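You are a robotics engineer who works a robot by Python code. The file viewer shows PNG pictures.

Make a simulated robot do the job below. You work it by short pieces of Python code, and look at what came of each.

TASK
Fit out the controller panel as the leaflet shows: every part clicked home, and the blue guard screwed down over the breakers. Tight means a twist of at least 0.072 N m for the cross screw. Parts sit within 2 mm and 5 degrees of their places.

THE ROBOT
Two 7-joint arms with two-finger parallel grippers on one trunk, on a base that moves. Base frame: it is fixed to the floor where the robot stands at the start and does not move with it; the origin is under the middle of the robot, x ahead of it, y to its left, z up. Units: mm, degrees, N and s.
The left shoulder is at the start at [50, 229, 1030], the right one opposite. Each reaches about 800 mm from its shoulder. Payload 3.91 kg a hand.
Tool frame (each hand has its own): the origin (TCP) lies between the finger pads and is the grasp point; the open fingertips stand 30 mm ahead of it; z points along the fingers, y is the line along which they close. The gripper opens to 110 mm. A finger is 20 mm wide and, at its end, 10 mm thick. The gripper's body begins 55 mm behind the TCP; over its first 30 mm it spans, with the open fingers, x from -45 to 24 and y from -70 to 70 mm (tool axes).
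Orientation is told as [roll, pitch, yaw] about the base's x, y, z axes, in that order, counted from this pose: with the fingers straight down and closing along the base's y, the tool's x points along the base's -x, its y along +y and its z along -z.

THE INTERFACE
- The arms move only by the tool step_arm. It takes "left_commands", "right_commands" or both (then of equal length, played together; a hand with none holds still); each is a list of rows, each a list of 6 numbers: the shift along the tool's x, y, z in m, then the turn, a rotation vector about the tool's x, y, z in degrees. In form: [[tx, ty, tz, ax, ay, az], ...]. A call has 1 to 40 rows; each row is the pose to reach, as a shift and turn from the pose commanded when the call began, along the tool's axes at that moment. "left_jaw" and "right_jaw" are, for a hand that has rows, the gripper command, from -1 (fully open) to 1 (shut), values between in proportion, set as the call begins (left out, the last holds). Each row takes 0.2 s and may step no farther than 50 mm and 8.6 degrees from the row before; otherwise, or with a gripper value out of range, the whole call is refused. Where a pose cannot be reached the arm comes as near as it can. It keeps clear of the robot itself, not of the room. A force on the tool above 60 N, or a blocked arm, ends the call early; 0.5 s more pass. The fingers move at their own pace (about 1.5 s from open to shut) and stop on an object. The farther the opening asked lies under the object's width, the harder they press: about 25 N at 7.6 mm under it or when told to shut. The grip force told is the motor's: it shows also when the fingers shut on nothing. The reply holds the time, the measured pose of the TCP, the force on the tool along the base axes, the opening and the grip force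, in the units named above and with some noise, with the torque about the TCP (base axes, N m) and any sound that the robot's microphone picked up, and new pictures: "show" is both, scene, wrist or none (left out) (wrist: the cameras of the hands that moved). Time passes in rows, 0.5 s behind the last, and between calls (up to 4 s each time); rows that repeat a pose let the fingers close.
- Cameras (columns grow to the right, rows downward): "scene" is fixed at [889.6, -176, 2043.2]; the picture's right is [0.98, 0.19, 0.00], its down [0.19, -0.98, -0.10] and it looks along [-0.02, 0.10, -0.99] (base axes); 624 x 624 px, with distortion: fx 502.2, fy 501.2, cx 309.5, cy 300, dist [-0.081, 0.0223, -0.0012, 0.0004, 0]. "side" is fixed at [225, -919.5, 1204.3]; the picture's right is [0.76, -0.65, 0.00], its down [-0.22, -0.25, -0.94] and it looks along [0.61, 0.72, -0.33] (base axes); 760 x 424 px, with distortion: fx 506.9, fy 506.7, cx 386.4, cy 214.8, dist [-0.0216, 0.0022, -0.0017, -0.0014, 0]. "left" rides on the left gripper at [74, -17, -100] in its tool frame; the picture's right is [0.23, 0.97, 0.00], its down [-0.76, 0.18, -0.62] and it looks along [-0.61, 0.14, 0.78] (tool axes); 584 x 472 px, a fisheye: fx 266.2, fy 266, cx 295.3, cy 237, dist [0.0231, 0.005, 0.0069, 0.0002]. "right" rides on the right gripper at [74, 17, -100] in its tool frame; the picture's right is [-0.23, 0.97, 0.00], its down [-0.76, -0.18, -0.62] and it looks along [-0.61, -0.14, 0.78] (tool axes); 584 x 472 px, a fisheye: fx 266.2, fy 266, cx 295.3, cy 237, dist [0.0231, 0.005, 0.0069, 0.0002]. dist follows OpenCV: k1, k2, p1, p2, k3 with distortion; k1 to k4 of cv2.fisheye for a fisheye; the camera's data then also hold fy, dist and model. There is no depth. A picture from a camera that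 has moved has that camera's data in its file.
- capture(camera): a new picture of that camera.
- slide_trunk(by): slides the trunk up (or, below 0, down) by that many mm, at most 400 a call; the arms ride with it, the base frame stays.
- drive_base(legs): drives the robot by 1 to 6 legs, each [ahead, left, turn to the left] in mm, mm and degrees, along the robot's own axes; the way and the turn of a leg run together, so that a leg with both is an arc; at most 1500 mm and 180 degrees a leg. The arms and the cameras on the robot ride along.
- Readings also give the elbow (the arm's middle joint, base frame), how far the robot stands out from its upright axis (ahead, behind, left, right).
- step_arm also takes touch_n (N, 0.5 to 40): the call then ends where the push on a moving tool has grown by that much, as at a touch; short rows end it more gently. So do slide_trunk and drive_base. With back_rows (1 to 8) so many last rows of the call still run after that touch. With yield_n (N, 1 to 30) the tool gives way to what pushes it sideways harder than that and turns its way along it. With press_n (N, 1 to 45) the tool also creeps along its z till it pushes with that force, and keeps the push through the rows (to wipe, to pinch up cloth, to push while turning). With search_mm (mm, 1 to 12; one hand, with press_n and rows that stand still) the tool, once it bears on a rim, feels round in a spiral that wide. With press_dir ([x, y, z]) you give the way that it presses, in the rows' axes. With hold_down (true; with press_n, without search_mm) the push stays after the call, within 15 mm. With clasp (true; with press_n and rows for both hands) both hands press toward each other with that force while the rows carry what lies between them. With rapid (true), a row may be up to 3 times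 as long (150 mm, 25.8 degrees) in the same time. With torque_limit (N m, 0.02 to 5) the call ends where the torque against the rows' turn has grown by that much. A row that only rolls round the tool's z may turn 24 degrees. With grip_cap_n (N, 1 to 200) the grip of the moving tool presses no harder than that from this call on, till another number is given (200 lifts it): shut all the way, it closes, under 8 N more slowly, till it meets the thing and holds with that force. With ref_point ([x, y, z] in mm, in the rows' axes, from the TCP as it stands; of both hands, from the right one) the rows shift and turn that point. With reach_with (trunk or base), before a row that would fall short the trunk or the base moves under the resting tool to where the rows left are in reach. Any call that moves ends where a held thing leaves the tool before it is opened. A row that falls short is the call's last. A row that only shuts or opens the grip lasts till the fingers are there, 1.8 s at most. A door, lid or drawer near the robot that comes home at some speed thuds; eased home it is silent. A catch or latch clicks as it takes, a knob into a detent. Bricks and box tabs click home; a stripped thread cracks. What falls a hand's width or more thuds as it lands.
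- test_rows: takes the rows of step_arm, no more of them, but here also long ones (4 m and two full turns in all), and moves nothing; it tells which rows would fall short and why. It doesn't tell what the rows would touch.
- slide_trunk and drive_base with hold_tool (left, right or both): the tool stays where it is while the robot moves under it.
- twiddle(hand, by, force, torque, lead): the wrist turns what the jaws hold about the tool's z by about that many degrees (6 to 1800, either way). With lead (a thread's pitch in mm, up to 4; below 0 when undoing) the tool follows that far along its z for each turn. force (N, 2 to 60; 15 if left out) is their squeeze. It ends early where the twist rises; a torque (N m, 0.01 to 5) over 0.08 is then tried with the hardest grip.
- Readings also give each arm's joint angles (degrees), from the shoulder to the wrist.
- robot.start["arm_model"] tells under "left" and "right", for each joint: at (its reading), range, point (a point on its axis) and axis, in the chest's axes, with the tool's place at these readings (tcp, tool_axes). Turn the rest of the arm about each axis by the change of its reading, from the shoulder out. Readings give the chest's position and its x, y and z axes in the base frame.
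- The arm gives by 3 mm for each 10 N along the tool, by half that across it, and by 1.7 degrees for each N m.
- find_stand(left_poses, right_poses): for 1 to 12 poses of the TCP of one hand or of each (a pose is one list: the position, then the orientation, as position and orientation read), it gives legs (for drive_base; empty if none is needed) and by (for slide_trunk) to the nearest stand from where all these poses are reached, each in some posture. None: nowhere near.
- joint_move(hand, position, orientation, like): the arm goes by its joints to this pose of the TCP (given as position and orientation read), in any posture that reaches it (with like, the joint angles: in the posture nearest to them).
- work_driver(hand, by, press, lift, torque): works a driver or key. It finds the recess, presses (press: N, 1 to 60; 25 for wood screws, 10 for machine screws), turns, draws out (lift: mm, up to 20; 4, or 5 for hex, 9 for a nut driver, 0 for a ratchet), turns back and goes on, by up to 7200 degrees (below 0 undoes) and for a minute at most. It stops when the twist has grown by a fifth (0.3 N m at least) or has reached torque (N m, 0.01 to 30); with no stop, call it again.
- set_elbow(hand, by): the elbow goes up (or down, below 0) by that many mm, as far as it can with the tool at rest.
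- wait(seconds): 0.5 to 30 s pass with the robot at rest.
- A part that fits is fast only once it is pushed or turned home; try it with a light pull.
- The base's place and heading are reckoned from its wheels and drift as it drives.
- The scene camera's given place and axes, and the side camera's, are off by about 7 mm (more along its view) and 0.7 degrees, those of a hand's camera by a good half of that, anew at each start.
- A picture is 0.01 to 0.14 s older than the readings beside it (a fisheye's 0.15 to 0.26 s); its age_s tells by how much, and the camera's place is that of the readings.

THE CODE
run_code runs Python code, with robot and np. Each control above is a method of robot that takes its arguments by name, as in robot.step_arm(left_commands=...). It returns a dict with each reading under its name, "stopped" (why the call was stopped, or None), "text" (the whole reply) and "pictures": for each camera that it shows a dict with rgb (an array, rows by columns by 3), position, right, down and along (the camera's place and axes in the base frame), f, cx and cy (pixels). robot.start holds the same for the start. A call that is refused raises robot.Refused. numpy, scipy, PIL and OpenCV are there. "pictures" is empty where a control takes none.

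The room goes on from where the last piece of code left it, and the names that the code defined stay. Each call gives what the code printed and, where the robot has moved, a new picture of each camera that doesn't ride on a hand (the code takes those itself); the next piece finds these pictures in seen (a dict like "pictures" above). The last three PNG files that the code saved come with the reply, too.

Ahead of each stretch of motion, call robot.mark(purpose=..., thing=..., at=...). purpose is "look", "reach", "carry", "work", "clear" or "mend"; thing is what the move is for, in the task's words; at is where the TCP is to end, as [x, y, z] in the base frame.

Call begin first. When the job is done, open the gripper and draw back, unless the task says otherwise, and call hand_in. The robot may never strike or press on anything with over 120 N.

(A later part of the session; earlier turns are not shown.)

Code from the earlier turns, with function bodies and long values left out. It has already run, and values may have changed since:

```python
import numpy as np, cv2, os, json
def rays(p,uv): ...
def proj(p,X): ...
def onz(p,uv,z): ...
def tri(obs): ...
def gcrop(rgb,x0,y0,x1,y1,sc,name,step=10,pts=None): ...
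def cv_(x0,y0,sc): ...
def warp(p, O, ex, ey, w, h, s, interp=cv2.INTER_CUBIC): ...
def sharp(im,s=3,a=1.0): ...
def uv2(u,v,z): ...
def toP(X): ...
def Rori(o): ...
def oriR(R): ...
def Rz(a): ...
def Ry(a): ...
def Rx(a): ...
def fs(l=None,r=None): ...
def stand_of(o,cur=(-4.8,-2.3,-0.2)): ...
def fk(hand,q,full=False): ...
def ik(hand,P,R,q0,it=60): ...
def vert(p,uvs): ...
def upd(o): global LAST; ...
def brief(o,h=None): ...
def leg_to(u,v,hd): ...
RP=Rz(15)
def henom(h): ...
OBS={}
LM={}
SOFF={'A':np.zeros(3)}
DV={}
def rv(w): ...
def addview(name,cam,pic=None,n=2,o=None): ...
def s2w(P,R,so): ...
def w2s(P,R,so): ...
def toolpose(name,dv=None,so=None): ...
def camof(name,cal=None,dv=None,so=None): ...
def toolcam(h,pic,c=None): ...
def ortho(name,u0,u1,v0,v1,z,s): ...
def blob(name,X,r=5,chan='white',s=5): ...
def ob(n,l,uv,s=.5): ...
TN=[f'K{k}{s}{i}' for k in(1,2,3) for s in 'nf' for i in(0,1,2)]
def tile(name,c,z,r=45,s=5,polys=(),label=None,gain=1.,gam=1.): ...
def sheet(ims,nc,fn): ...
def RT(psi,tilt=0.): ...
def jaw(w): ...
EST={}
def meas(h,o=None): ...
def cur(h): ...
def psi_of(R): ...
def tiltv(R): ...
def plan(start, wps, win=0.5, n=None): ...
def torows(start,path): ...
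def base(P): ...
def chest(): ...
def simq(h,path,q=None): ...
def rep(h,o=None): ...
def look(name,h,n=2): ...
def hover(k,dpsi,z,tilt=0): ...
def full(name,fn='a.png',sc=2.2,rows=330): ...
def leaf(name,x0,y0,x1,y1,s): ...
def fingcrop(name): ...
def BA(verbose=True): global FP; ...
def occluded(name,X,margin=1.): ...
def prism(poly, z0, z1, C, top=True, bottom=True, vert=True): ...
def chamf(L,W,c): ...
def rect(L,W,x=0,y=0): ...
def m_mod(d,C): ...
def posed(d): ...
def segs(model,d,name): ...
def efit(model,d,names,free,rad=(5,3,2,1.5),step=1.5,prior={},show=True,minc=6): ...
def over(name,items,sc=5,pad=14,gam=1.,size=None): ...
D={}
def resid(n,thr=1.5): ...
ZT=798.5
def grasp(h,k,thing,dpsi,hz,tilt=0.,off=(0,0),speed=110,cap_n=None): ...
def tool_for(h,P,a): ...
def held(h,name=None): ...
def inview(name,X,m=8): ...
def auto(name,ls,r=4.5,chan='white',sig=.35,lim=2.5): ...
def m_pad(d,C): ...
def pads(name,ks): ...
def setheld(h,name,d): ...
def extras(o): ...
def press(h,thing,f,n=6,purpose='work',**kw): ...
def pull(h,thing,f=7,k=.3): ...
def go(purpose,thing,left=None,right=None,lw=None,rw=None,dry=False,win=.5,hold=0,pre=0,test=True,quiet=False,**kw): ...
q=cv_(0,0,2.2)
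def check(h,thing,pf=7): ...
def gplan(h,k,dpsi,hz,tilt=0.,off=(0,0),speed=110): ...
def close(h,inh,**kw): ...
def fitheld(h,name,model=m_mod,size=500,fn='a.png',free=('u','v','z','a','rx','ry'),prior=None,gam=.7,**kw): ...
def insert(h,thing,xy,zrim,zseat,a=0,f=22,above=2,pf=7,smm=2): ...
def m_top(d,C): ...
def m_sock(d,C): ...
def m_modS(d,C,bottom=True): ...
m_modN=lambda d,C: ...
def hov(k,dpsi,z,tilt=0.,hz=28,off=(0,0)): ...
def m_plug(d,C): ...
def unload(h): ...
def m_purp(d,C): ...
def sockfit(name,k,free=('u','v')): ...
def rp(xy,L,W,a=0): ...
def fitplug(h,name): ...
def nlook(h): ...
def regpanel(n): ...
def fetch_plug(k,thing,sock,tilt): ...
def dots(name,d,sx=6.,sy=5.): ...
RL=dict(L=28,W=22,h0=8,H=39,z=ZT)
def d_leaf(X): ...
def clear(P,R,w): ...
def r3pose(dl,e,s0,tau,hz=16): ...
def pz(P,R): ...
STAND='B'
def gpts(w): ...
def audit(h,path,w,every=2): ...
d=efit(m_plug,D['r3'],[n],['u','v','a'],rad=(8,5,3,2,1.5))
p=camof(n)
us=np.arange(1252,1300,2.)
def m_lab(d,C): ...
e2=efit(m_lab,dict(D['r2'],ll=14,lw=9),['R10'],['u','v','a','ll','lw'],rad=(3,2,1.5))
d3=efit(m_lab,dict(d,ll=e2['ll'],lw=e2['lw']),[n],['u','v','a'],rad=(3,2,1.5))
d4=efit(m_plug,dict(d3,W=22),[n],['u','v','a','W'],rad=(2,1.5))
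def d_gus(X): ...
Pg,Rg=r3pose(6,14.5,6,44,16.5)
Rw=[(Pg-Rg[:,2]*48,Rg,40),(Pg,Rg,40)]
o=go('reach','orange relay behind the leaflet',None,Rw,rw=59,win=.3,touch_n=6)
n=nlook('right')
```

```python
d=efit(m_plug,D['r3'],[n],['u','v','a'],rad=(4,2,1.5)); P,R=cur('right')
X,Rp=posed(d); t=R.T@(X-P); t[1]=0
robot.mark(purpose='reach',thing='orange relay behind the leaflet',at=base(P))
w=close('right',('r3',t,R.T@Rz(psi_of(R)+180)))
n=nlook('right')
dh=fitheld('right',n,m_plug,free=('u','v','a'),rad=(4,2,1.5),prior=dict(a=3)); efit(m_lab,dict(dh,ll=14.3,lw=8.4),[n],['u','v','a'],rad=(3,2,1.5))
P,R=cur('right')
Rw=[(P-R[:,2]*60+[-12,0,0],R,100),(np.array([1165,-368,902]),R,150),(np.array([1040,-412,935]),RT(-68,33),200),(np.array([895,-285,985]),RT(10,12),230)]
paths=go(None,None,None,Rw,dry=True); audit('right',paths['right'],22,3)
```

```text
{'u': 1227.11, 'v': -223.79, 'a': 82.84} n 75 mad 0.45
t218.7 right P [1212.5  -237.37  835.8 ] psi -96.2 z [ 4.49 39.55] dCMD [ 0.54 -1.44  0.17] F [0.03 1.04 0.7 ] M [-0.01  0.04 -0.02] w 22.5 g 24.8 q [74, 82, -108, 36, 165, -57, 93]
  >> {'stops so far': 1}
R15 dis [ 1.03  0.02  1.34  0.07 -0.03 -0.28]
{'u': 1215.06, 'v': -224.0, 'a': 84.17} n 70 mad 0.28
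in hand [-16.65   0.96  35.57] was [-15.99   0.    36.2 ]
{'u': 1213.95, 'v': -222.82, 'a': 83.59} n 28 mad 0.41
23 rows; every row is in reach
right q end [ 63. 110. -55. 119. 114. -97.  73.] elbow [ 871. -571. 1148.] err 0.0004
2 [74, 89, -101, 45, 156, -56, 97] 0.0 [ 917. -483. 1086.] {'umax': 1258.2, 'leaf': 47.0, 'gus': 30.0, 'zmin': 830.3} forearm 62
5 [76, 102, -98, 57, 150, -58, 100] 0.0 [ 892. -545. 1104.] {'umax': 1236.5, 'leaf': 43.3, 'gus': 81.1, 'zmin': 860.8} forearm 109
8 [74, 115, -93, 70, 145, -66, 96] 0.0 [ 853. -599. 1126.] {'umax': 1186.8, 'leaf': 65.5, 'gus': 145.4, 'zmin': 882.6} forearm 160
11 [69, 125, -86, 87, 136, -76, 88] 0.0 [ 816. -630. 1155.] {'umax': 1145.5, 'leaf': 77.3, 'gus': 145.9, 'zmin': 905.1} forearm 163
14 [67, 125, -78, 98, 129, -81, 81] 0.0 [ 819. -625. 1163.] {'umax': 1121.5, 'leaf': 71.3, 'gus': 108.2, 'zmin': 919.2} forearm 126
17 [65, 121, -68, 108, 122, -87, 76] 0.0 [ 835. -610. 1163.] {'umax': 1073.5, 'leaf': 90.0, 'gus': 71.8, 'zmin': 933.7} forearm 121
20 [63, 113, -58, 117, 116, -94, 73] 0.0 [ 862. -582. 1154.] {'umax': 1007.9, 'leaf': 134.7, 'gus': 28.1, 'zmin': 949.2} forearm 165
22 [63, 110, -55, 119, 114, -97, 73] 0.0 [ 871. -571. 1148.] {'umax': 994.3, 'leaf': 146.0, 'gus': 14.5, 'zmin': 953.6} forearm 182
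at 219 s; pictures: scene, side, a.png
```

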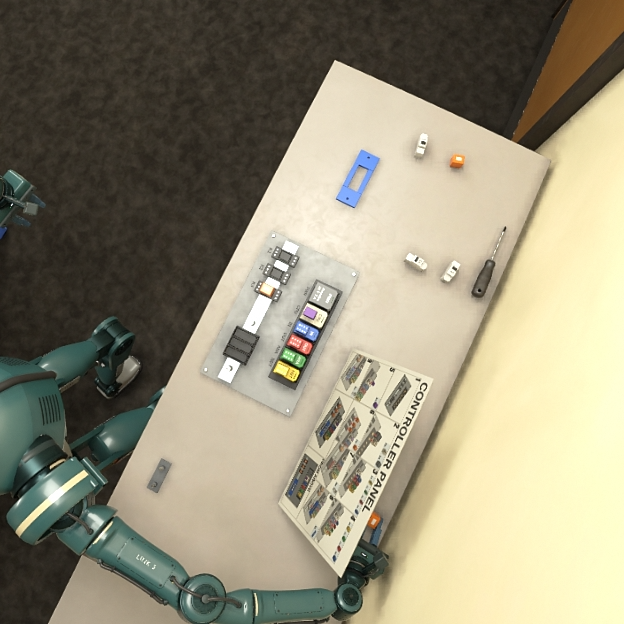

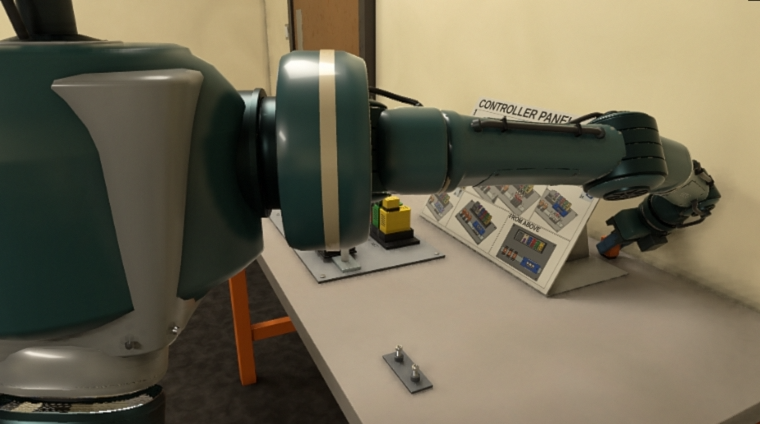

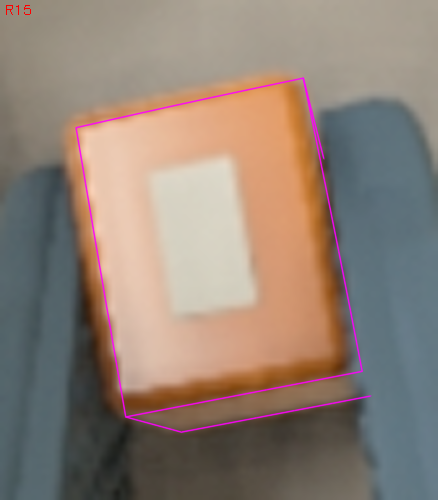

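```python
dl=efit(m_lab,dict(dh,ll=14.3,lw=8.4),[n],['u','v'],rad=(3,2,1.5)); dl['a']=psi_of(cur('right')[1])+180; setheld('right',n,dl)
o=go('carry','orange relay from behind the leaflet',None,Rw)
assert o['right_grip_width']>20
def leg_w(u,v,hd):
    P,Rr=w2s(np.array([u,v,0.]),Rz(hd),SOFF[STAND]); return leg_to(P[0],P[1],np.degrees(np.arctan2(Rr[1,0],Rr[0,0])))
lg=leg_w(434,200,-12); print(lg)
robot.mark(purpose='carry',thing='orange relay from behind the leaflet',at=base([596,-294,985]))
o=upd(robot.drive_base(legs=[lg])); extras(o)
SOFF['C']=SOFF['B'].copy(); STAND='C'; EST['left']=EST['right']=None
x,y,h=o['robot x, y, heading']; print(toP([x,y,0]),h+15,chest()[0]); rep('right'); rep('left')
nr=nlook('right'); nl=nlook('left'); full(nl,'a.png'); full(nr,'b.png')
```

```text
{'u': 1213.98, 'v': -222.85} n 28 mad 0.36
in hand [-15.91  -0.24  36.27] was [-16.65   0.96  35.57]
t223.8 right P [ 895.36 -286.39  987.5 ] psi 10.4 z [-12.23  -2.05] dCMD [ 0.36 -1.39  2.5 ] F [-0.12  0.07 -0.1 ] M [-0.05  0.01 -0.01] w 22.5 g 25.1 q [62, 111, -54, 118, 115, -97, 72]
  >> {'stops so far': 1}
[342.9760473008256, 518.2179786276807, -81.85903797141013]
  >> {'stops so far': 1, 'cut short': 'leg 1'}
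[431.29 204.8    0.  ] -12.0 [ 426.35  200.07 1094.7 ]
t228.8 right P [ 581.33 -292.79  987.  ] psi -71.2 z [-4.11 11.49] dCMD [-313.67   -7.79    2.  ] F [-0.32  0.02 -0.4 ] M [-0.    0.04 -0.02] w 22.5 g 25.1 q [62, 110, -54, 118, 114, -98, 72]
t228.8 left P [827.47 451.16 985.7 ] psi 88.0 z [-0.01 -0.4 ] dCMD [ 27.47 -18.84   0.7 ] F [-0.55  0.89  0.2 ] M [-0.02  0.    0.01] w 44.1 g 0.2 q [108, 79, -93, 124, -78, 100, -34]
R16 dis [ 2.28  1.55  0.81  0.02 -0.12 -0.1 ]
L19 dis [ 0.57 -0.14  0.14  0.07 -0.04  0.38]
at 229 s; pictures: scene, side, a.png, b.png
```

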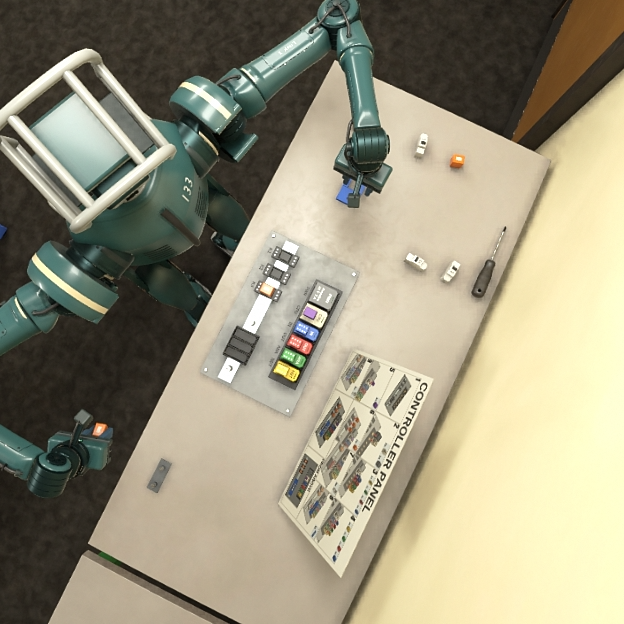

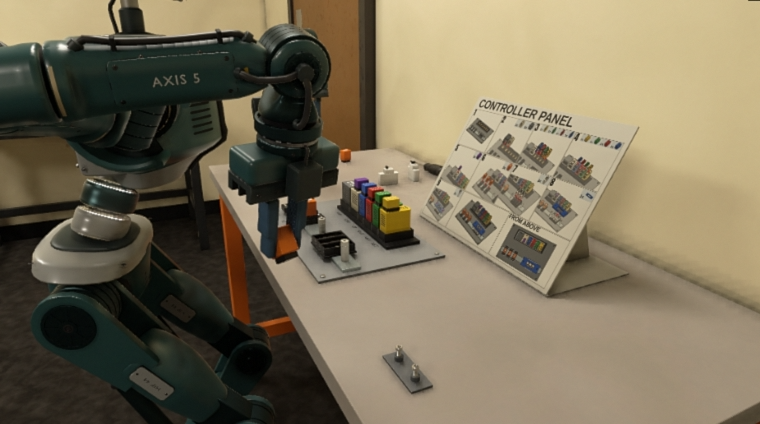

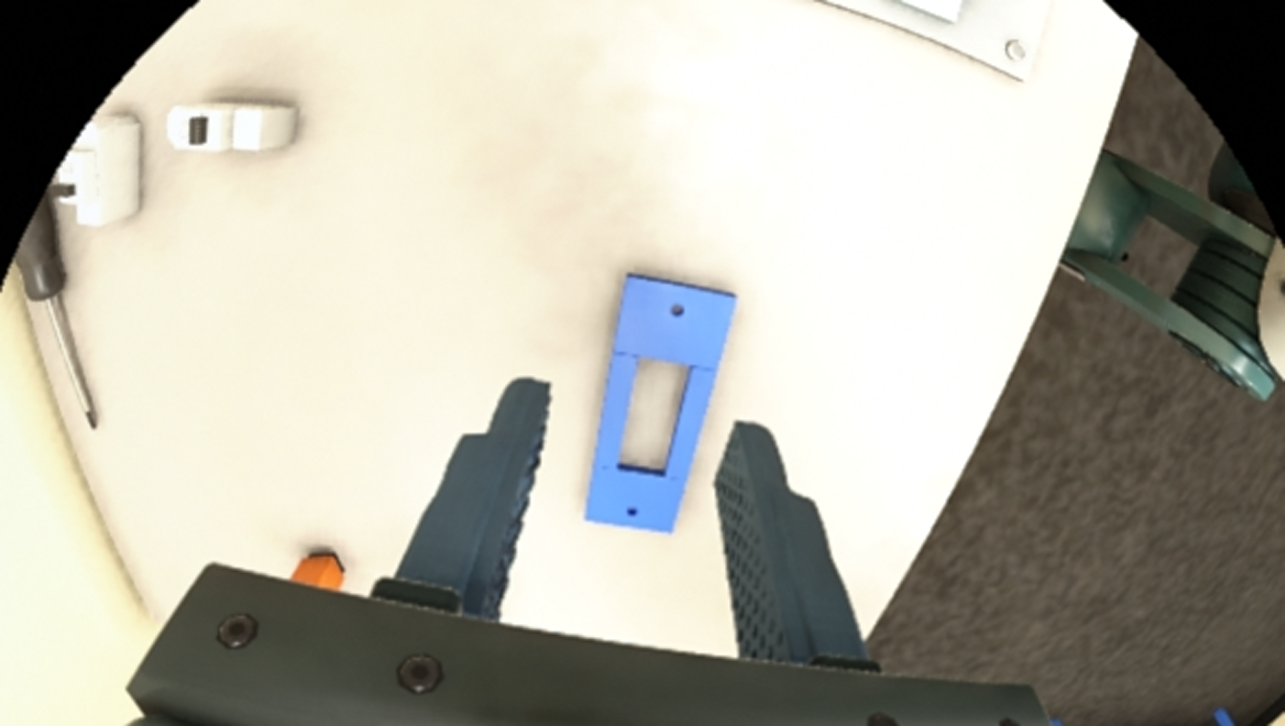

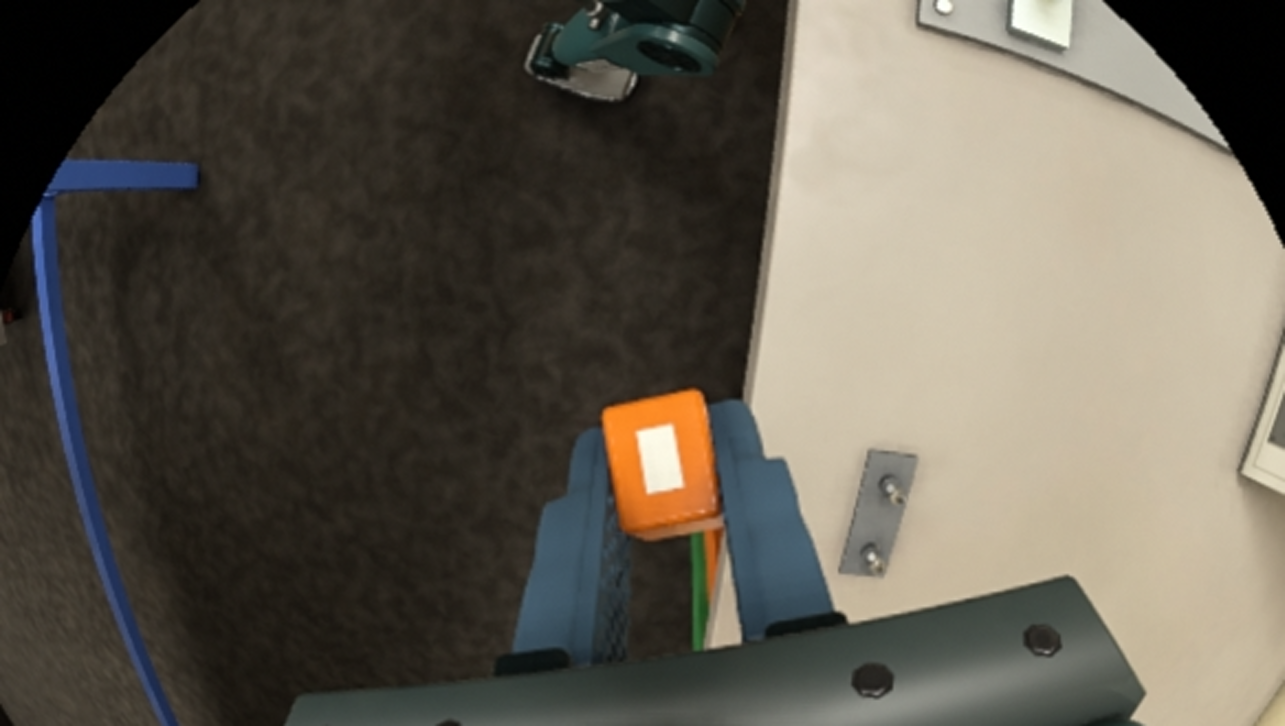

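```python
for l,x_ in dict(A=(1015,49),guardh1=(678,310),guard1=(736,295),guard2=(628,275),guard3=(672,533),guard4=(586,519)).items(): ob(nl,l,q(*x_),.6)
for l,x_ in dict(C=(943,5),holder3=(869,450),holder1=(839,573),holder2=(884,575),screw1=(897,498),screw2=(877,570)).items(): ob(nr,l,q(*x_),.7)
BA(); print(resid(nl,.8),resid(nr,.8),chest()[0])
def extras(o):
    ex={k:v for k,v in o.items() if not k.startswith(('left_','right_','left joints','right joints','stopped in','stops so')) and k not in('text','pictures','clock','chest axes','chest position','stands out','trunk travel left (down, up)','robot x, y, heading') and v}
    if ex: print('  >>',ex)
KS={k:np.mean([LM[f'K{k}{s}{i}'] for s in'nf' for i in range(3)],0) for k in(1,2,3)}
D['r1'].update(RL); D['r1']=efit(m_plug,D['r1'],['SC0','SD0','L1'],['u','v','a'])
Pg,Rg=tool_for('right',[*KS[1][:2],839],180); print(Pg,psi_of(Rg))
Rw=[(Pg+[-15,-45,62],RT(-5,42),230),(Pg+[0,0,35],Rg,160),(Pg,Rg,90)]
Ph,Rh=hov('r1',90,893,hz=15); Lw=[(Ph+[-15,-15,25],Rh,200),(Ph,Rh,100)]
paths=go(None,None,Lw,Rw,dry=True)
```

```text
left [-1.27  3.98  3.13 -0.08 -0.15  0.18] +- [0.31 0.23 0.37 0.07 0.07 0.06]
right [ 4.78 -2.89  0.49  0.11 -0.25  0.42] +- [0.34 0.26 0.38 0.07 0.08 0.06]
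FP [-0.23  1.19] {'R1': 1.49, 'R12': 0.57, 'R16': 0.82, 'L19': 0.6, 'fing': 0.52} {'A': array([0., 0., 0.]), 'B': array([-4.38, -2.33,  0.66]), 'C': array([-0.95, -2.44, -0.08])} DV L19 [ 0.11  0.2  -0.17  0.01 -0.01  0.02]
{'guard3': [0.5, -0.7]} {'C': [-0.3, 1.0], 'holder2': [-0.8, 0.6], 'screw2': [0.2, -1.2]} [ 431.12  205.59 1094.7 ]
{'u': 1027.36, 'v': 674.68, 'a': 19.01} n 44 mad 0.27
[757.38 254.69 876.15] 2.6833184115294617e-05
18 rows; every row is in reach
left q end [  94.   66. -100.   54.  -85.   86.  -71.] elbow [ 728.  657. 1102.] err 0.0008
right q end [  72.  -14.  -81.   62.  109. -112.   70.] elbow [ 728.    1. 1006.] err 0.0009
at 229 s; pictures: scene, side
```

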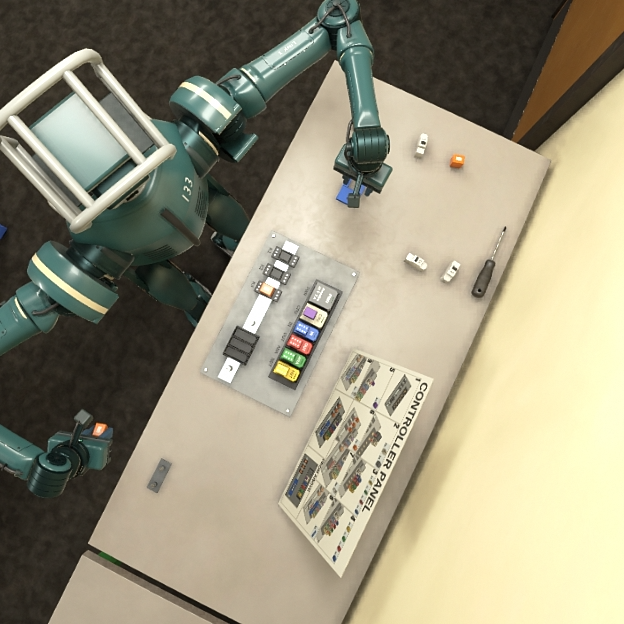

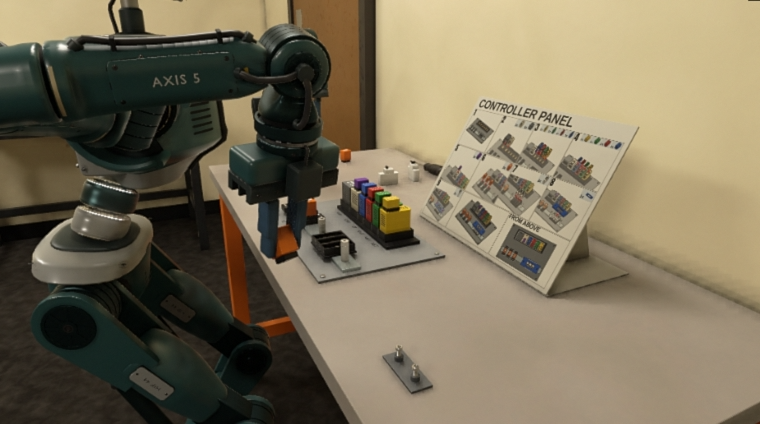

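```python
print(robot.test_rows(right_commands=torows(cur('right'),plan(cur('right'),Rw+[(Pg-[0,0,19],Rg,100)])))['text'])
o=go('carry','orange relay from behind the leaflet',right=Rw,left=Lw,lw=46)
print('elbow',s2w(RP@np.array(o['right_elbow']),np.eye(3),SOFF['C'])[0])
n=nlook('right'); full(n,'b.png'); print(auto(n,[t for t in TN if t[2]=='n'],lim=4.5)); BA()
d0=held('right',n); dl=efit(m_lab,dict(d0,ll=14.3,lw=8.4),[n],['u','v','a'],rad=(3,2,1.5)); print({k:round(d0[k],2) for k in('u','v','z','a','rx','ry')})
sheet([over(n,[(m_plug,dl),(m_lab,dl)],size=450),tile(n,(744,230),830.5,50,6,[rp(KS[k],30,22) for k in KS],gam=.6)],2,'a.png')
```

```text
every row is in reach
t232.9 left P [1029.01  675.39  892.3 ] psi 108.7 z [0.09 0.03] dCMD [ 1.65  0.71 -0.7 ] F [ 0.31  0.39 -0.1 ] M [ 0.03 -0.01 -0.02] w 46.0 g 0.1 q [93, 66, -98, 54, -86, 86, -71]
t232.9 right P [755.05 255.28 876.1 ] psi 0.3 z [-39.8   -0.12] dCMD [-2.33  0.59 -0.05] F [ 0.56 -0.16 -0.2 ] M [-0.   -0.02 -0.02] w 22.5 g 24.8 q [80, -13, -92, 62, 121, -105, 67]
elbow [ 734.15   -3.01 1039.7 ]
R17 dis [-1.01 -0.56 -0.01 -0.17 -0.02 -0.13]
[('K1n0', [2.8, -3.2]), ('K2n0', [-0.7, 1.2]), ('K2n1', [-0.8, 1.4]), ('K2n2', [-1.0, 1.3]), ('K3n0', [-1.4, 1.3]), ('K3n1', [-1.3, 1.2]), ('K3n2', [-1.1, 1.2])]
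left [-1.29  4.01  3.16 -0.07 -0.15  0.18] +- [0.31 0.23 0.37 0.07 0.07 0.05]
right [ 4.73 -2.86  0.44  0.14 -0.23  0.41] +- [0.34 0.25 0.37 0.07 0.08 0.06]
FP [-0.24  1.18] {'R1': 1.49, 'R16': 0.81, 'L19': 0.61, 'R17': 6.01, 'fing': 0.54} {'A': array([0., 0., 0.]), 'B': array([-4.24, -2.25,  0.65]), 'C': array([-0.44, -2.92, -0.04])} DV R17 [ 0.45 -0.41  0.1   0.   -0.01  0.04]
{'u': 742.38, 'v': 253.84, 'a': -180.11} n 28 mad 0.28
{'u': np.float64(742.53), 'v': np.float64(253.7), 'z': np.float64(838.71), 'a': np.float64(-179.66), 'rx': np.float64(0.11), 'ry': np.float64(-0.01)}
at 233 s; pictures: scene, side, b.png, a.png
```

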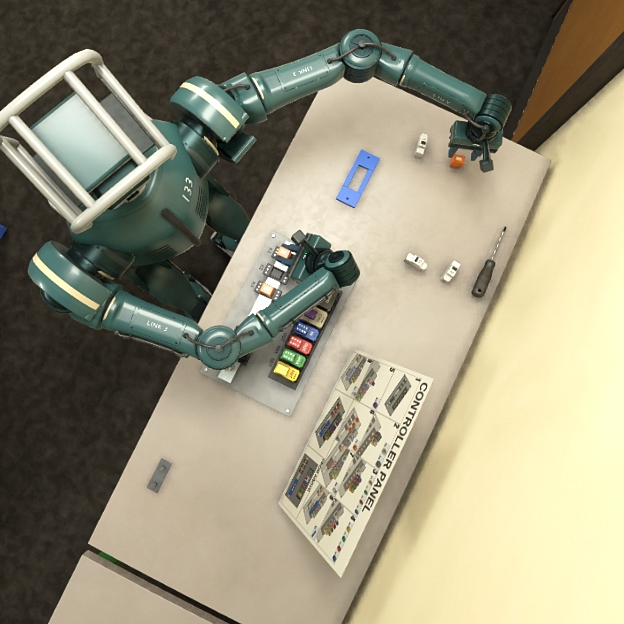

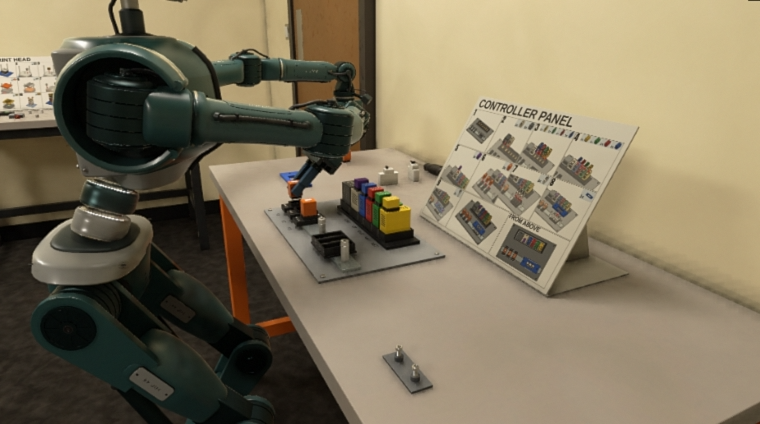

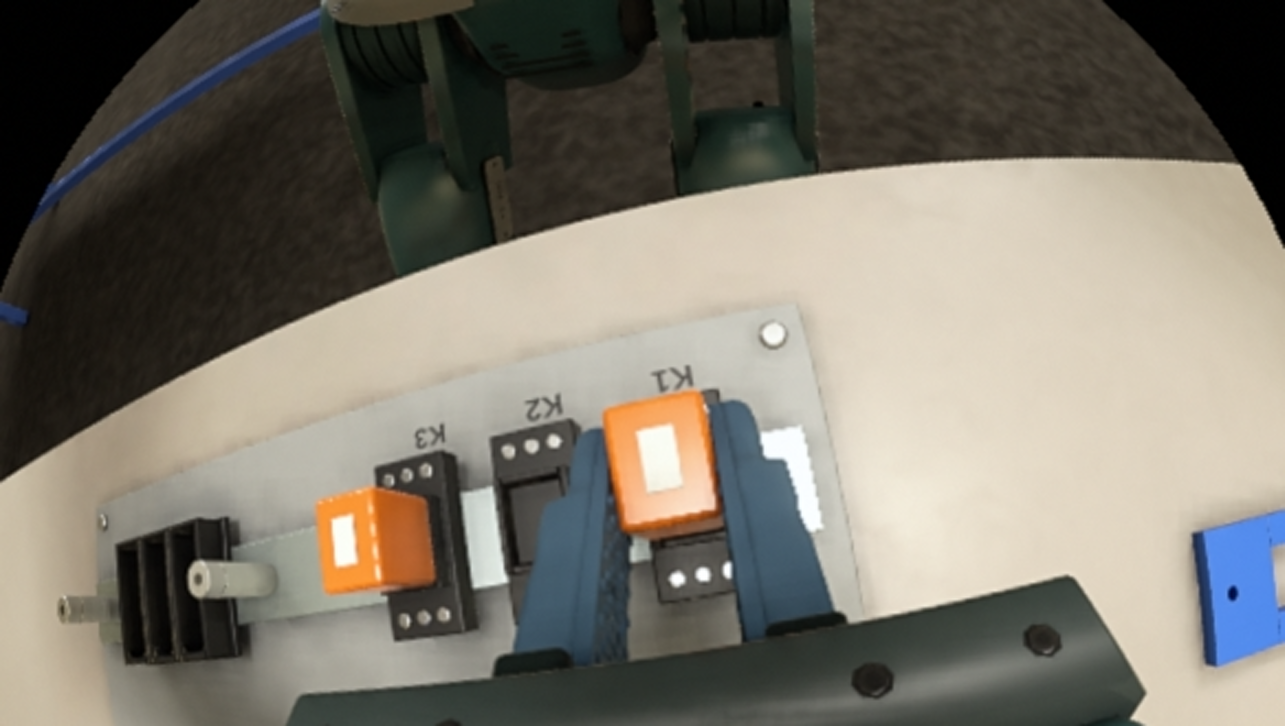

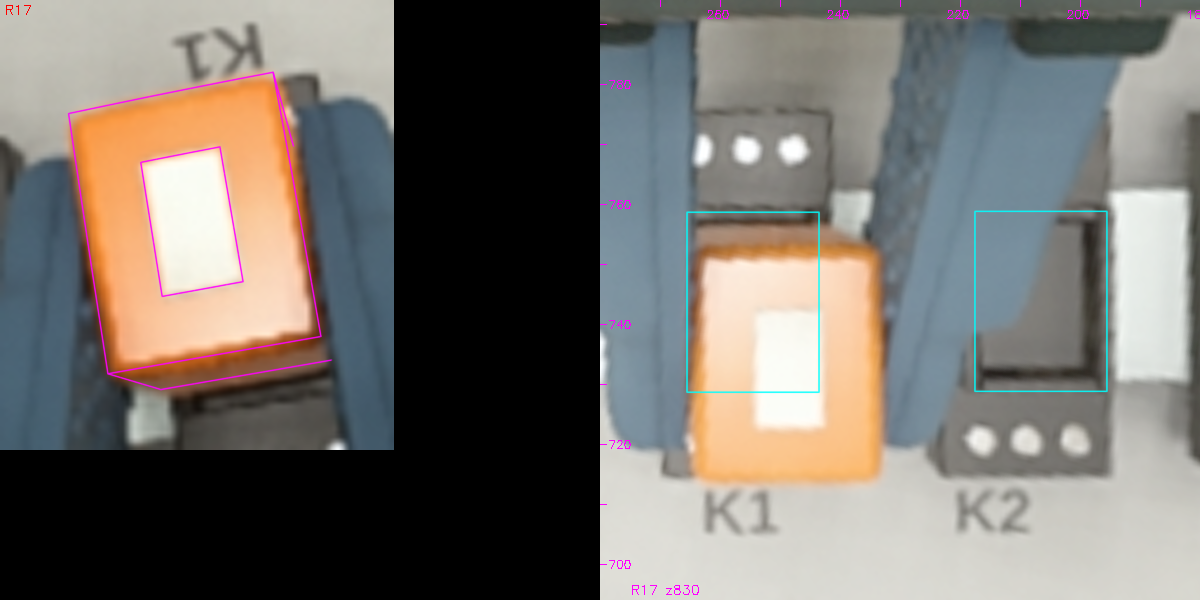

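```python
OBS.pop((n,'K1n0')); ob(n,'A',q(773,333),.6); ob(n,'post1',q(199,579),.5); print(auto(n,['K1f1','K1f2','K3f0','K3f1','K3f2'],lim=2)); BA(); print(resid(n,.7))
KS={k:np.mean([LM[f'K{k}{s}{i}'] for s in'nf' for i in range(3)],0) for k in(1,2,3)}
dl=efit(m_lab,dict(held('right',n),ll=14.3,lw=8.4),[n],['u','v'],rad=(3,2,1.5)); setheld('right',n,dl); print(KS[1])
ok=insert('right','orange relay from behind the leaflet',KS[1][:2],830.5,823.3,a=180,f=16,pf=7); print(ok)
nl=nlook('left'); d=efit(m_plug,D['r1'],[nl],['u','v','a']); dl=efit(m_lab,dict(d,ll=14.3,lw=8.4),[nl],['u','v','a'],rad=(3,2,1.5)); full(nl,'b.png'); sheet([over(nl,[(m_plug,d)],size=350)],1,'a.png')
```

```text
[('K1f1', [0.2, 0.4]), ('K1f2', [0.5, 0.7]), ('K3f0', [0.4, 0.0]), ('K3f1', [0.4, -0.1]), ('K3f2', [0.4, -0.1])]
left [-1.31  4.    3.2  -0.08 -0.15  0.18] +- [0.31 0.23 0.36 0.07 0.07 0.05]
right [ 4.62 -2.96  0.57  0.11 -0.22  0.4 ] +- [0.32 0.24 0.37 0.06 0.07 0.06]
FP [-0.24  1.15] {'R1': 1.49, 'R16': 0.8, 'L19': 0.64, 'R17': 0.42, 'fing': 0.54} {'A': array([0., 0., 0.]), 'B': array([-4.29, -2.24,  0.65]), 'C': array([-0.55, -3.11, -0.04])} DV R17 [ 0.36 -0.69 -0.57  0.   -0.01  0.04]
{}
{'u': 742.17, 'v': 253.39} n 28 mad 0.29
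in hand [-15.8   -0.1   36.38] was [-15.91  -0.24  36.27]
[743.62 254.62 824.47]
t233.7 right P [756.97 256.23 870.8 ] psi -0.2 z [-39.87   0.23] dCMD [-0.56  1.56  1.15] F [ 0.34 -0.12 -0.9 ] M [-0.    0.01  0.  ] w 22.5 g 25.2 q [79, -14, -92, 61, 120, -104, 67]
t237.2 right P [757.74 256.85 860.1 ] psi 0.0 z [-41.01  -0.07] dCMD [ 0.21  2.18 -9.55] F [-0.82 -0.01  0.  ] M [ 0.   -0.05  0.01] w 22.5 g 24.9 q [77, -14, -93, 58, 120, -106, 65]
  >> {'stopped': 'stopped in row 6 (right hand): it sank and bears again, or is held from two sides; the commanded pose is now the measured one', 'the right tool went since the first touch': [0.9, -0.1, -5.6], 'heard': 'snap'}
bottom z 823.4
t237.7 right P [757.74 256.85 860.2 ] psi 0.1 z [-41.01  -0.17] dCMD [ 0.21  2.18 -9.45] F [-0.3   0.75 -5.5 ] M [ 0.04 -0.1   0.04] w 22.5 g 24.9 q [77, -14, -92, 58, 120, -106, 65]
pull: rose 0.1 mm, F -5.5
HOLDS
True
L20 dis [-0.49  1.62 -0.43 -0.03 -0.18  0.34]
{'u': 1028.42, 'v': 676.06, 'a': 15.82} n 72 mad 0.25
{'u': 1028.13, 'v': 676.16, 'a': 16.98} n 20 mad 0.07
at 238 s; pictures: scene, side, b.png, a.png
```

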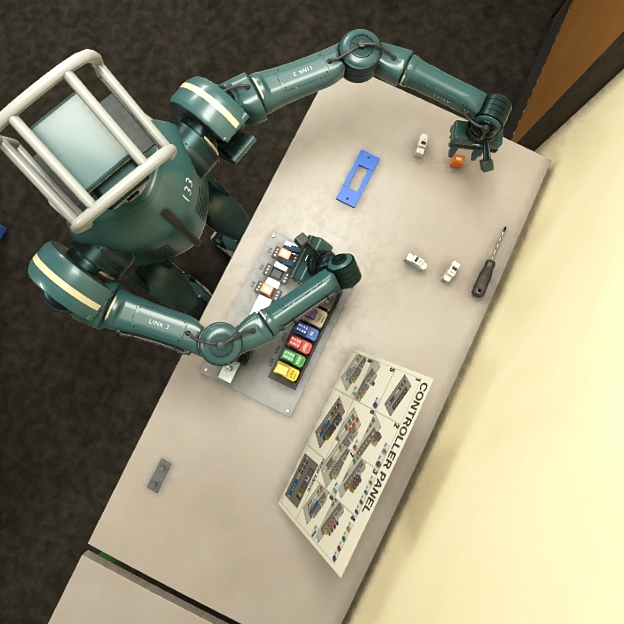

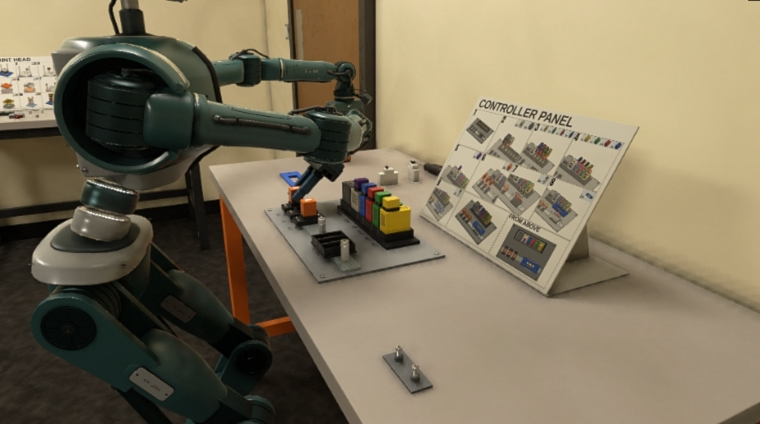

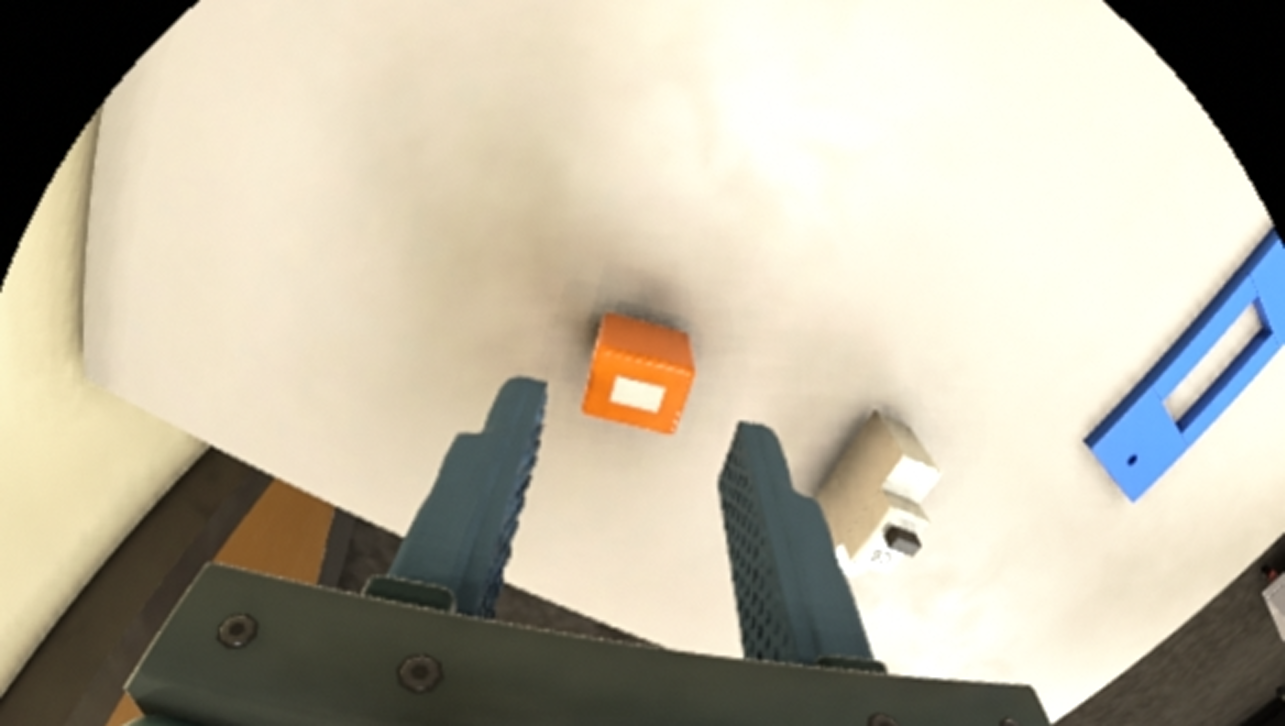

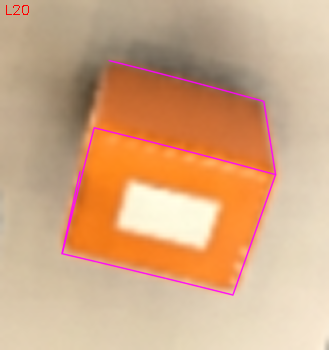

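```python
D['r1']=dict(d,u=1028.3,v=676.1,a=16.5)
P,R=unload('right'); S1=LM['screw1']
Rw=[(P-R[:,2]*25+[0,0,35],R,130),(np.array([760,60,960]),RT(35,18),230),(np.array([S1[0]+5,S1[1]+25,915]),RT(86),230),(np.array([S1[0],S1[1],878]),RT(90),110)]
Lw,inh=gplan('left','r1',90,15,speed=90)
o=go('reach','last orange relay (left hand) and screw (right hand)',Lw,Rw,rw=34,pre=dict(right=2))
robot.mark(purpose='reach',thing='last orange relay',at=base(cur('left')[0]))
w=close('left',inh); assert 25<w<30
P,R=cur('left'); Pg,Rg=tool_for('left',[*KS[2][:2],839],0)
o=go('carry','last orange relay',[(P+[-5,-8,75],R,150),(Pg+[15,25,48],RT(91),230),(Pg+[0,0,36],Rg,160),(Pg,Rg,90)])
n=nlook('left'); full(n,'b.png')
```

```text
t243.3 left P [1028.46  675.91  844.9 ] psi 106.3 z [ 0.03 -0.1 ] dCMD [ 0.16 -0.19  1.4 ] F [-0.1   0.39 -0.9 ] M [-0.01  0.01 -0.02] w 46.0 g 0.0 q [87, 64, -98, 52, -84, 80, -75]
t243.3 right P [ 705.64 -344.78  879.2 ] psi 89.9 z [0.  0.4] dCMD [ 0.08 -1.44  1.2 ] F [-0.35  0.53 -0.1 ] M [-0.01 -0.01 -0.01] w 34.1 g 0.1 q [89, 86, -94, 101, 90, -86, -87]
t244.1 left P [1028.59  675.84  844.8 ] psi 106.3 z [-0.07 -0.12] dCMD [ 0.29 -0.26  1.3 ] F [-0.23  0.87  0.  ] M [-0.02 -0.01  0.03] w 28.1 g 25.2 q [87, 64, -98, 52, -84, 80, -75]
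t248.4 left P [741.97 207.4  884.2 ] psi 90.1 z [0.1 0.1] dCMD [-1.81  0.82  0.2 ] F [-0.34  0.12 -0.2 ] M [ 0.   -0.01  0.  ] w 28.1 g 25.3 q [95, 30, -98, 129, -90, 83, 21]
L21 dis [ 1.82 -0.24  0.3   0.05 -0.09  0.24]
at 248 s; pictures: scene, side, b.png
```

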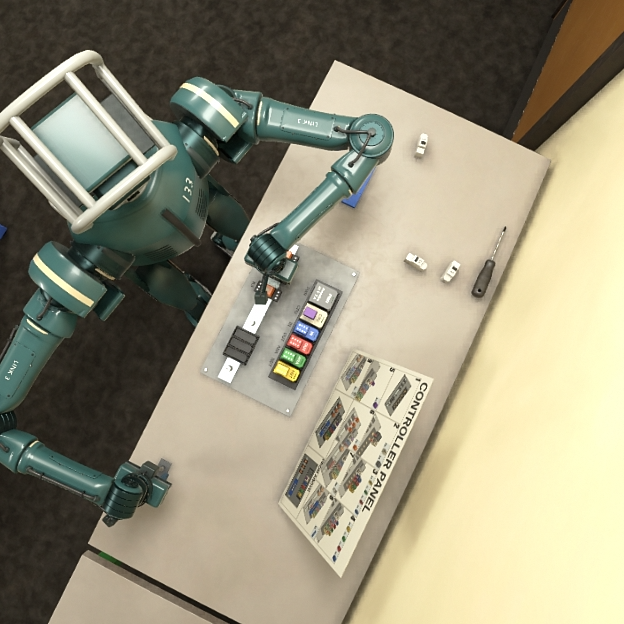

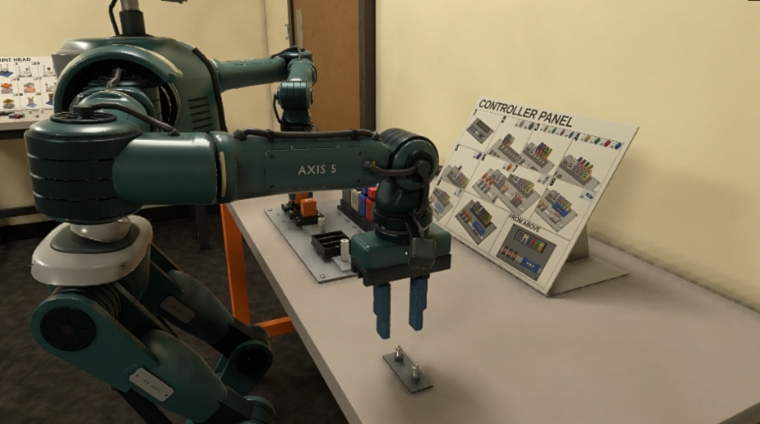

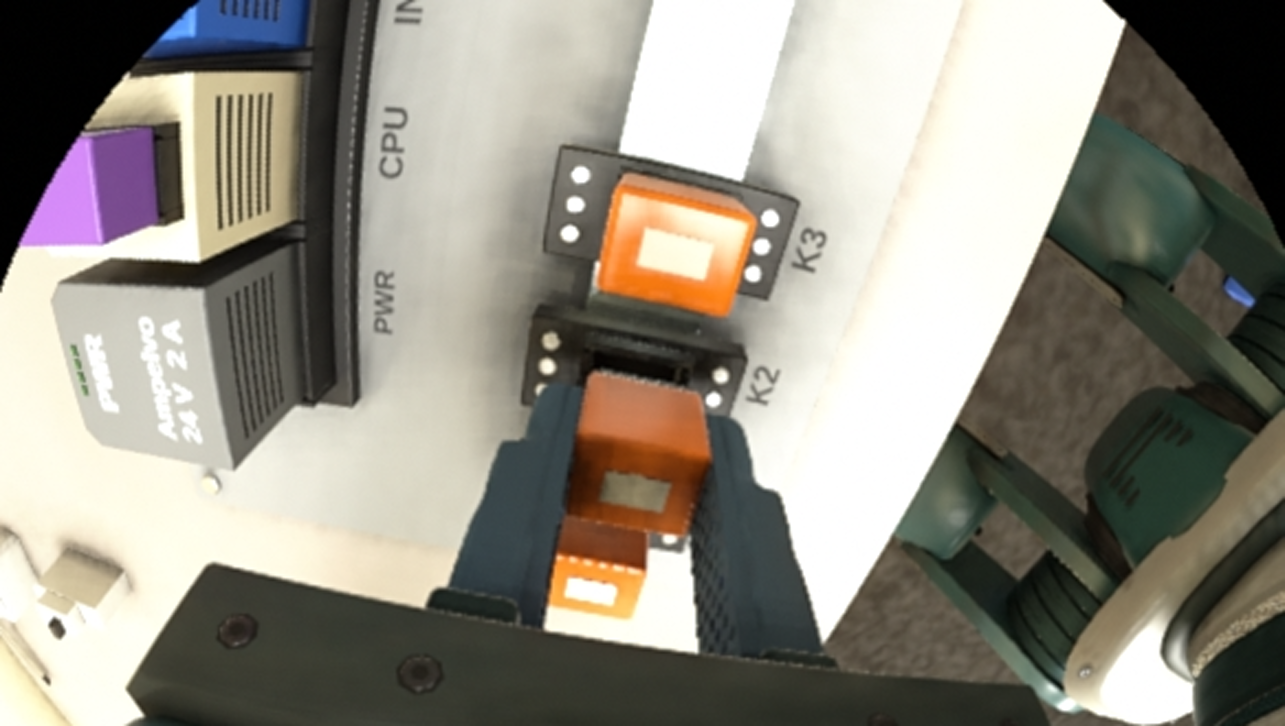

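```python
print(auto(n,TN[12:]+['K2n2','K2n1','K2f2','K2f1'],lim=3)); ob(n,'B',q(210,483),.7); BA(False); print(resid(n,.7),DV[n])
dl=efit(m_lab,dict(held('left',n),ll=14.3,lw=8.4),[n],['u','v'],rad=(3,2,1.5)); setheld('left',n,dl)
KS={k:np.mean([LM[f'K{k}{s}{i}'] for s in'nf' for i in range(3)],0) for k in(1,2,3)}; print(KS[2])
assert np.hypot(dl['u']-KS[2][0],dl['v']-KS[2][1])<4
ok=insert('left','last orange relay',KS[2][:2],830.5,823.3,f=16,pf=7); print(ok)
B0={'b1':(930,682),'b2':(1044,392),'b3':(1133,403)}
sheet([tile(m,B0[k],832,42,4,gam=1.8) for k,ms in(('b1',['SC0','L20','L13','L17']),('b2',['SC0','L19','L7','L15']),('b3',['SC0','L9','L7','L15'])) for m in ms],4,'a.png')
```

```text
[('K3n0', [0.6, 0.1]), ('K3n1', [0.6, 0.3]), ('K3n2', [0.6, 0.3]), ('K3f0', [0.4, 0.3]), ('K3f1', [0.3, 0.3]), ('K3f2', [0.4, 0.4]), ('K2n2', [0.5, 0.1]), ('K2f2', [0.6, -0.0])]
{} [-0.3  -0.18  0.27 -0.    0.01  0.01]
{'u': 741.51, 'v': 206.75} n 27 mad 0.17
in hand [-0.5   0.15 45.  ] was [ 0.  0. 45.]
[743.78 206.57 824.45]
t249.1 left P [744.77 206.23 877.1 ] psi 90.1 z [0.1 0.1] dCMD [ 0.84  0.16 -0.4 ] F [ 0.01 -0.41 -0.7 ] M [-0.01 -0.02  0.01] w 28.1 g 25.1 q [94, 30, -99, 128, -92, 82, 20]
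t252.6 left P [744.59 208.04 868.8 ] psi 90.1 z [-0.1 -0.1] dCMD [ 0.66  1.98 -8.7 ] F [-0.08  0.7   0.  ] M [-0.01  0.02  0.02] w 28.1 g 25.0 q [93, 30, -100, 128, -93, 82, 21]
  >> {'stopped': 'stopped in row 6 (left hand): it sank and bears again, or is held from two sides; the commanded pose is now the measured one', 'the left tool went since the first touch': [0.1, 0.2, -5.6], 'heard': 'snap'}
bottom z 823.8
t253.1 left P [744.59 208.04 868.8 ] psi 90.1 z [-0.1 -0.1] dCMD [ 0.66  1.98 -8.7 ] F [ 0.49 -0.28 -6.3 ] M [-0.08 -0.    0.01] w 28.1 g 25.4 q [93, 30, -100, 128, -93, 82, 21]
pull: rose 0.0 mm, F -6.3
HOLDS
True
at 253 s; pictures: scene, side, a.png
```

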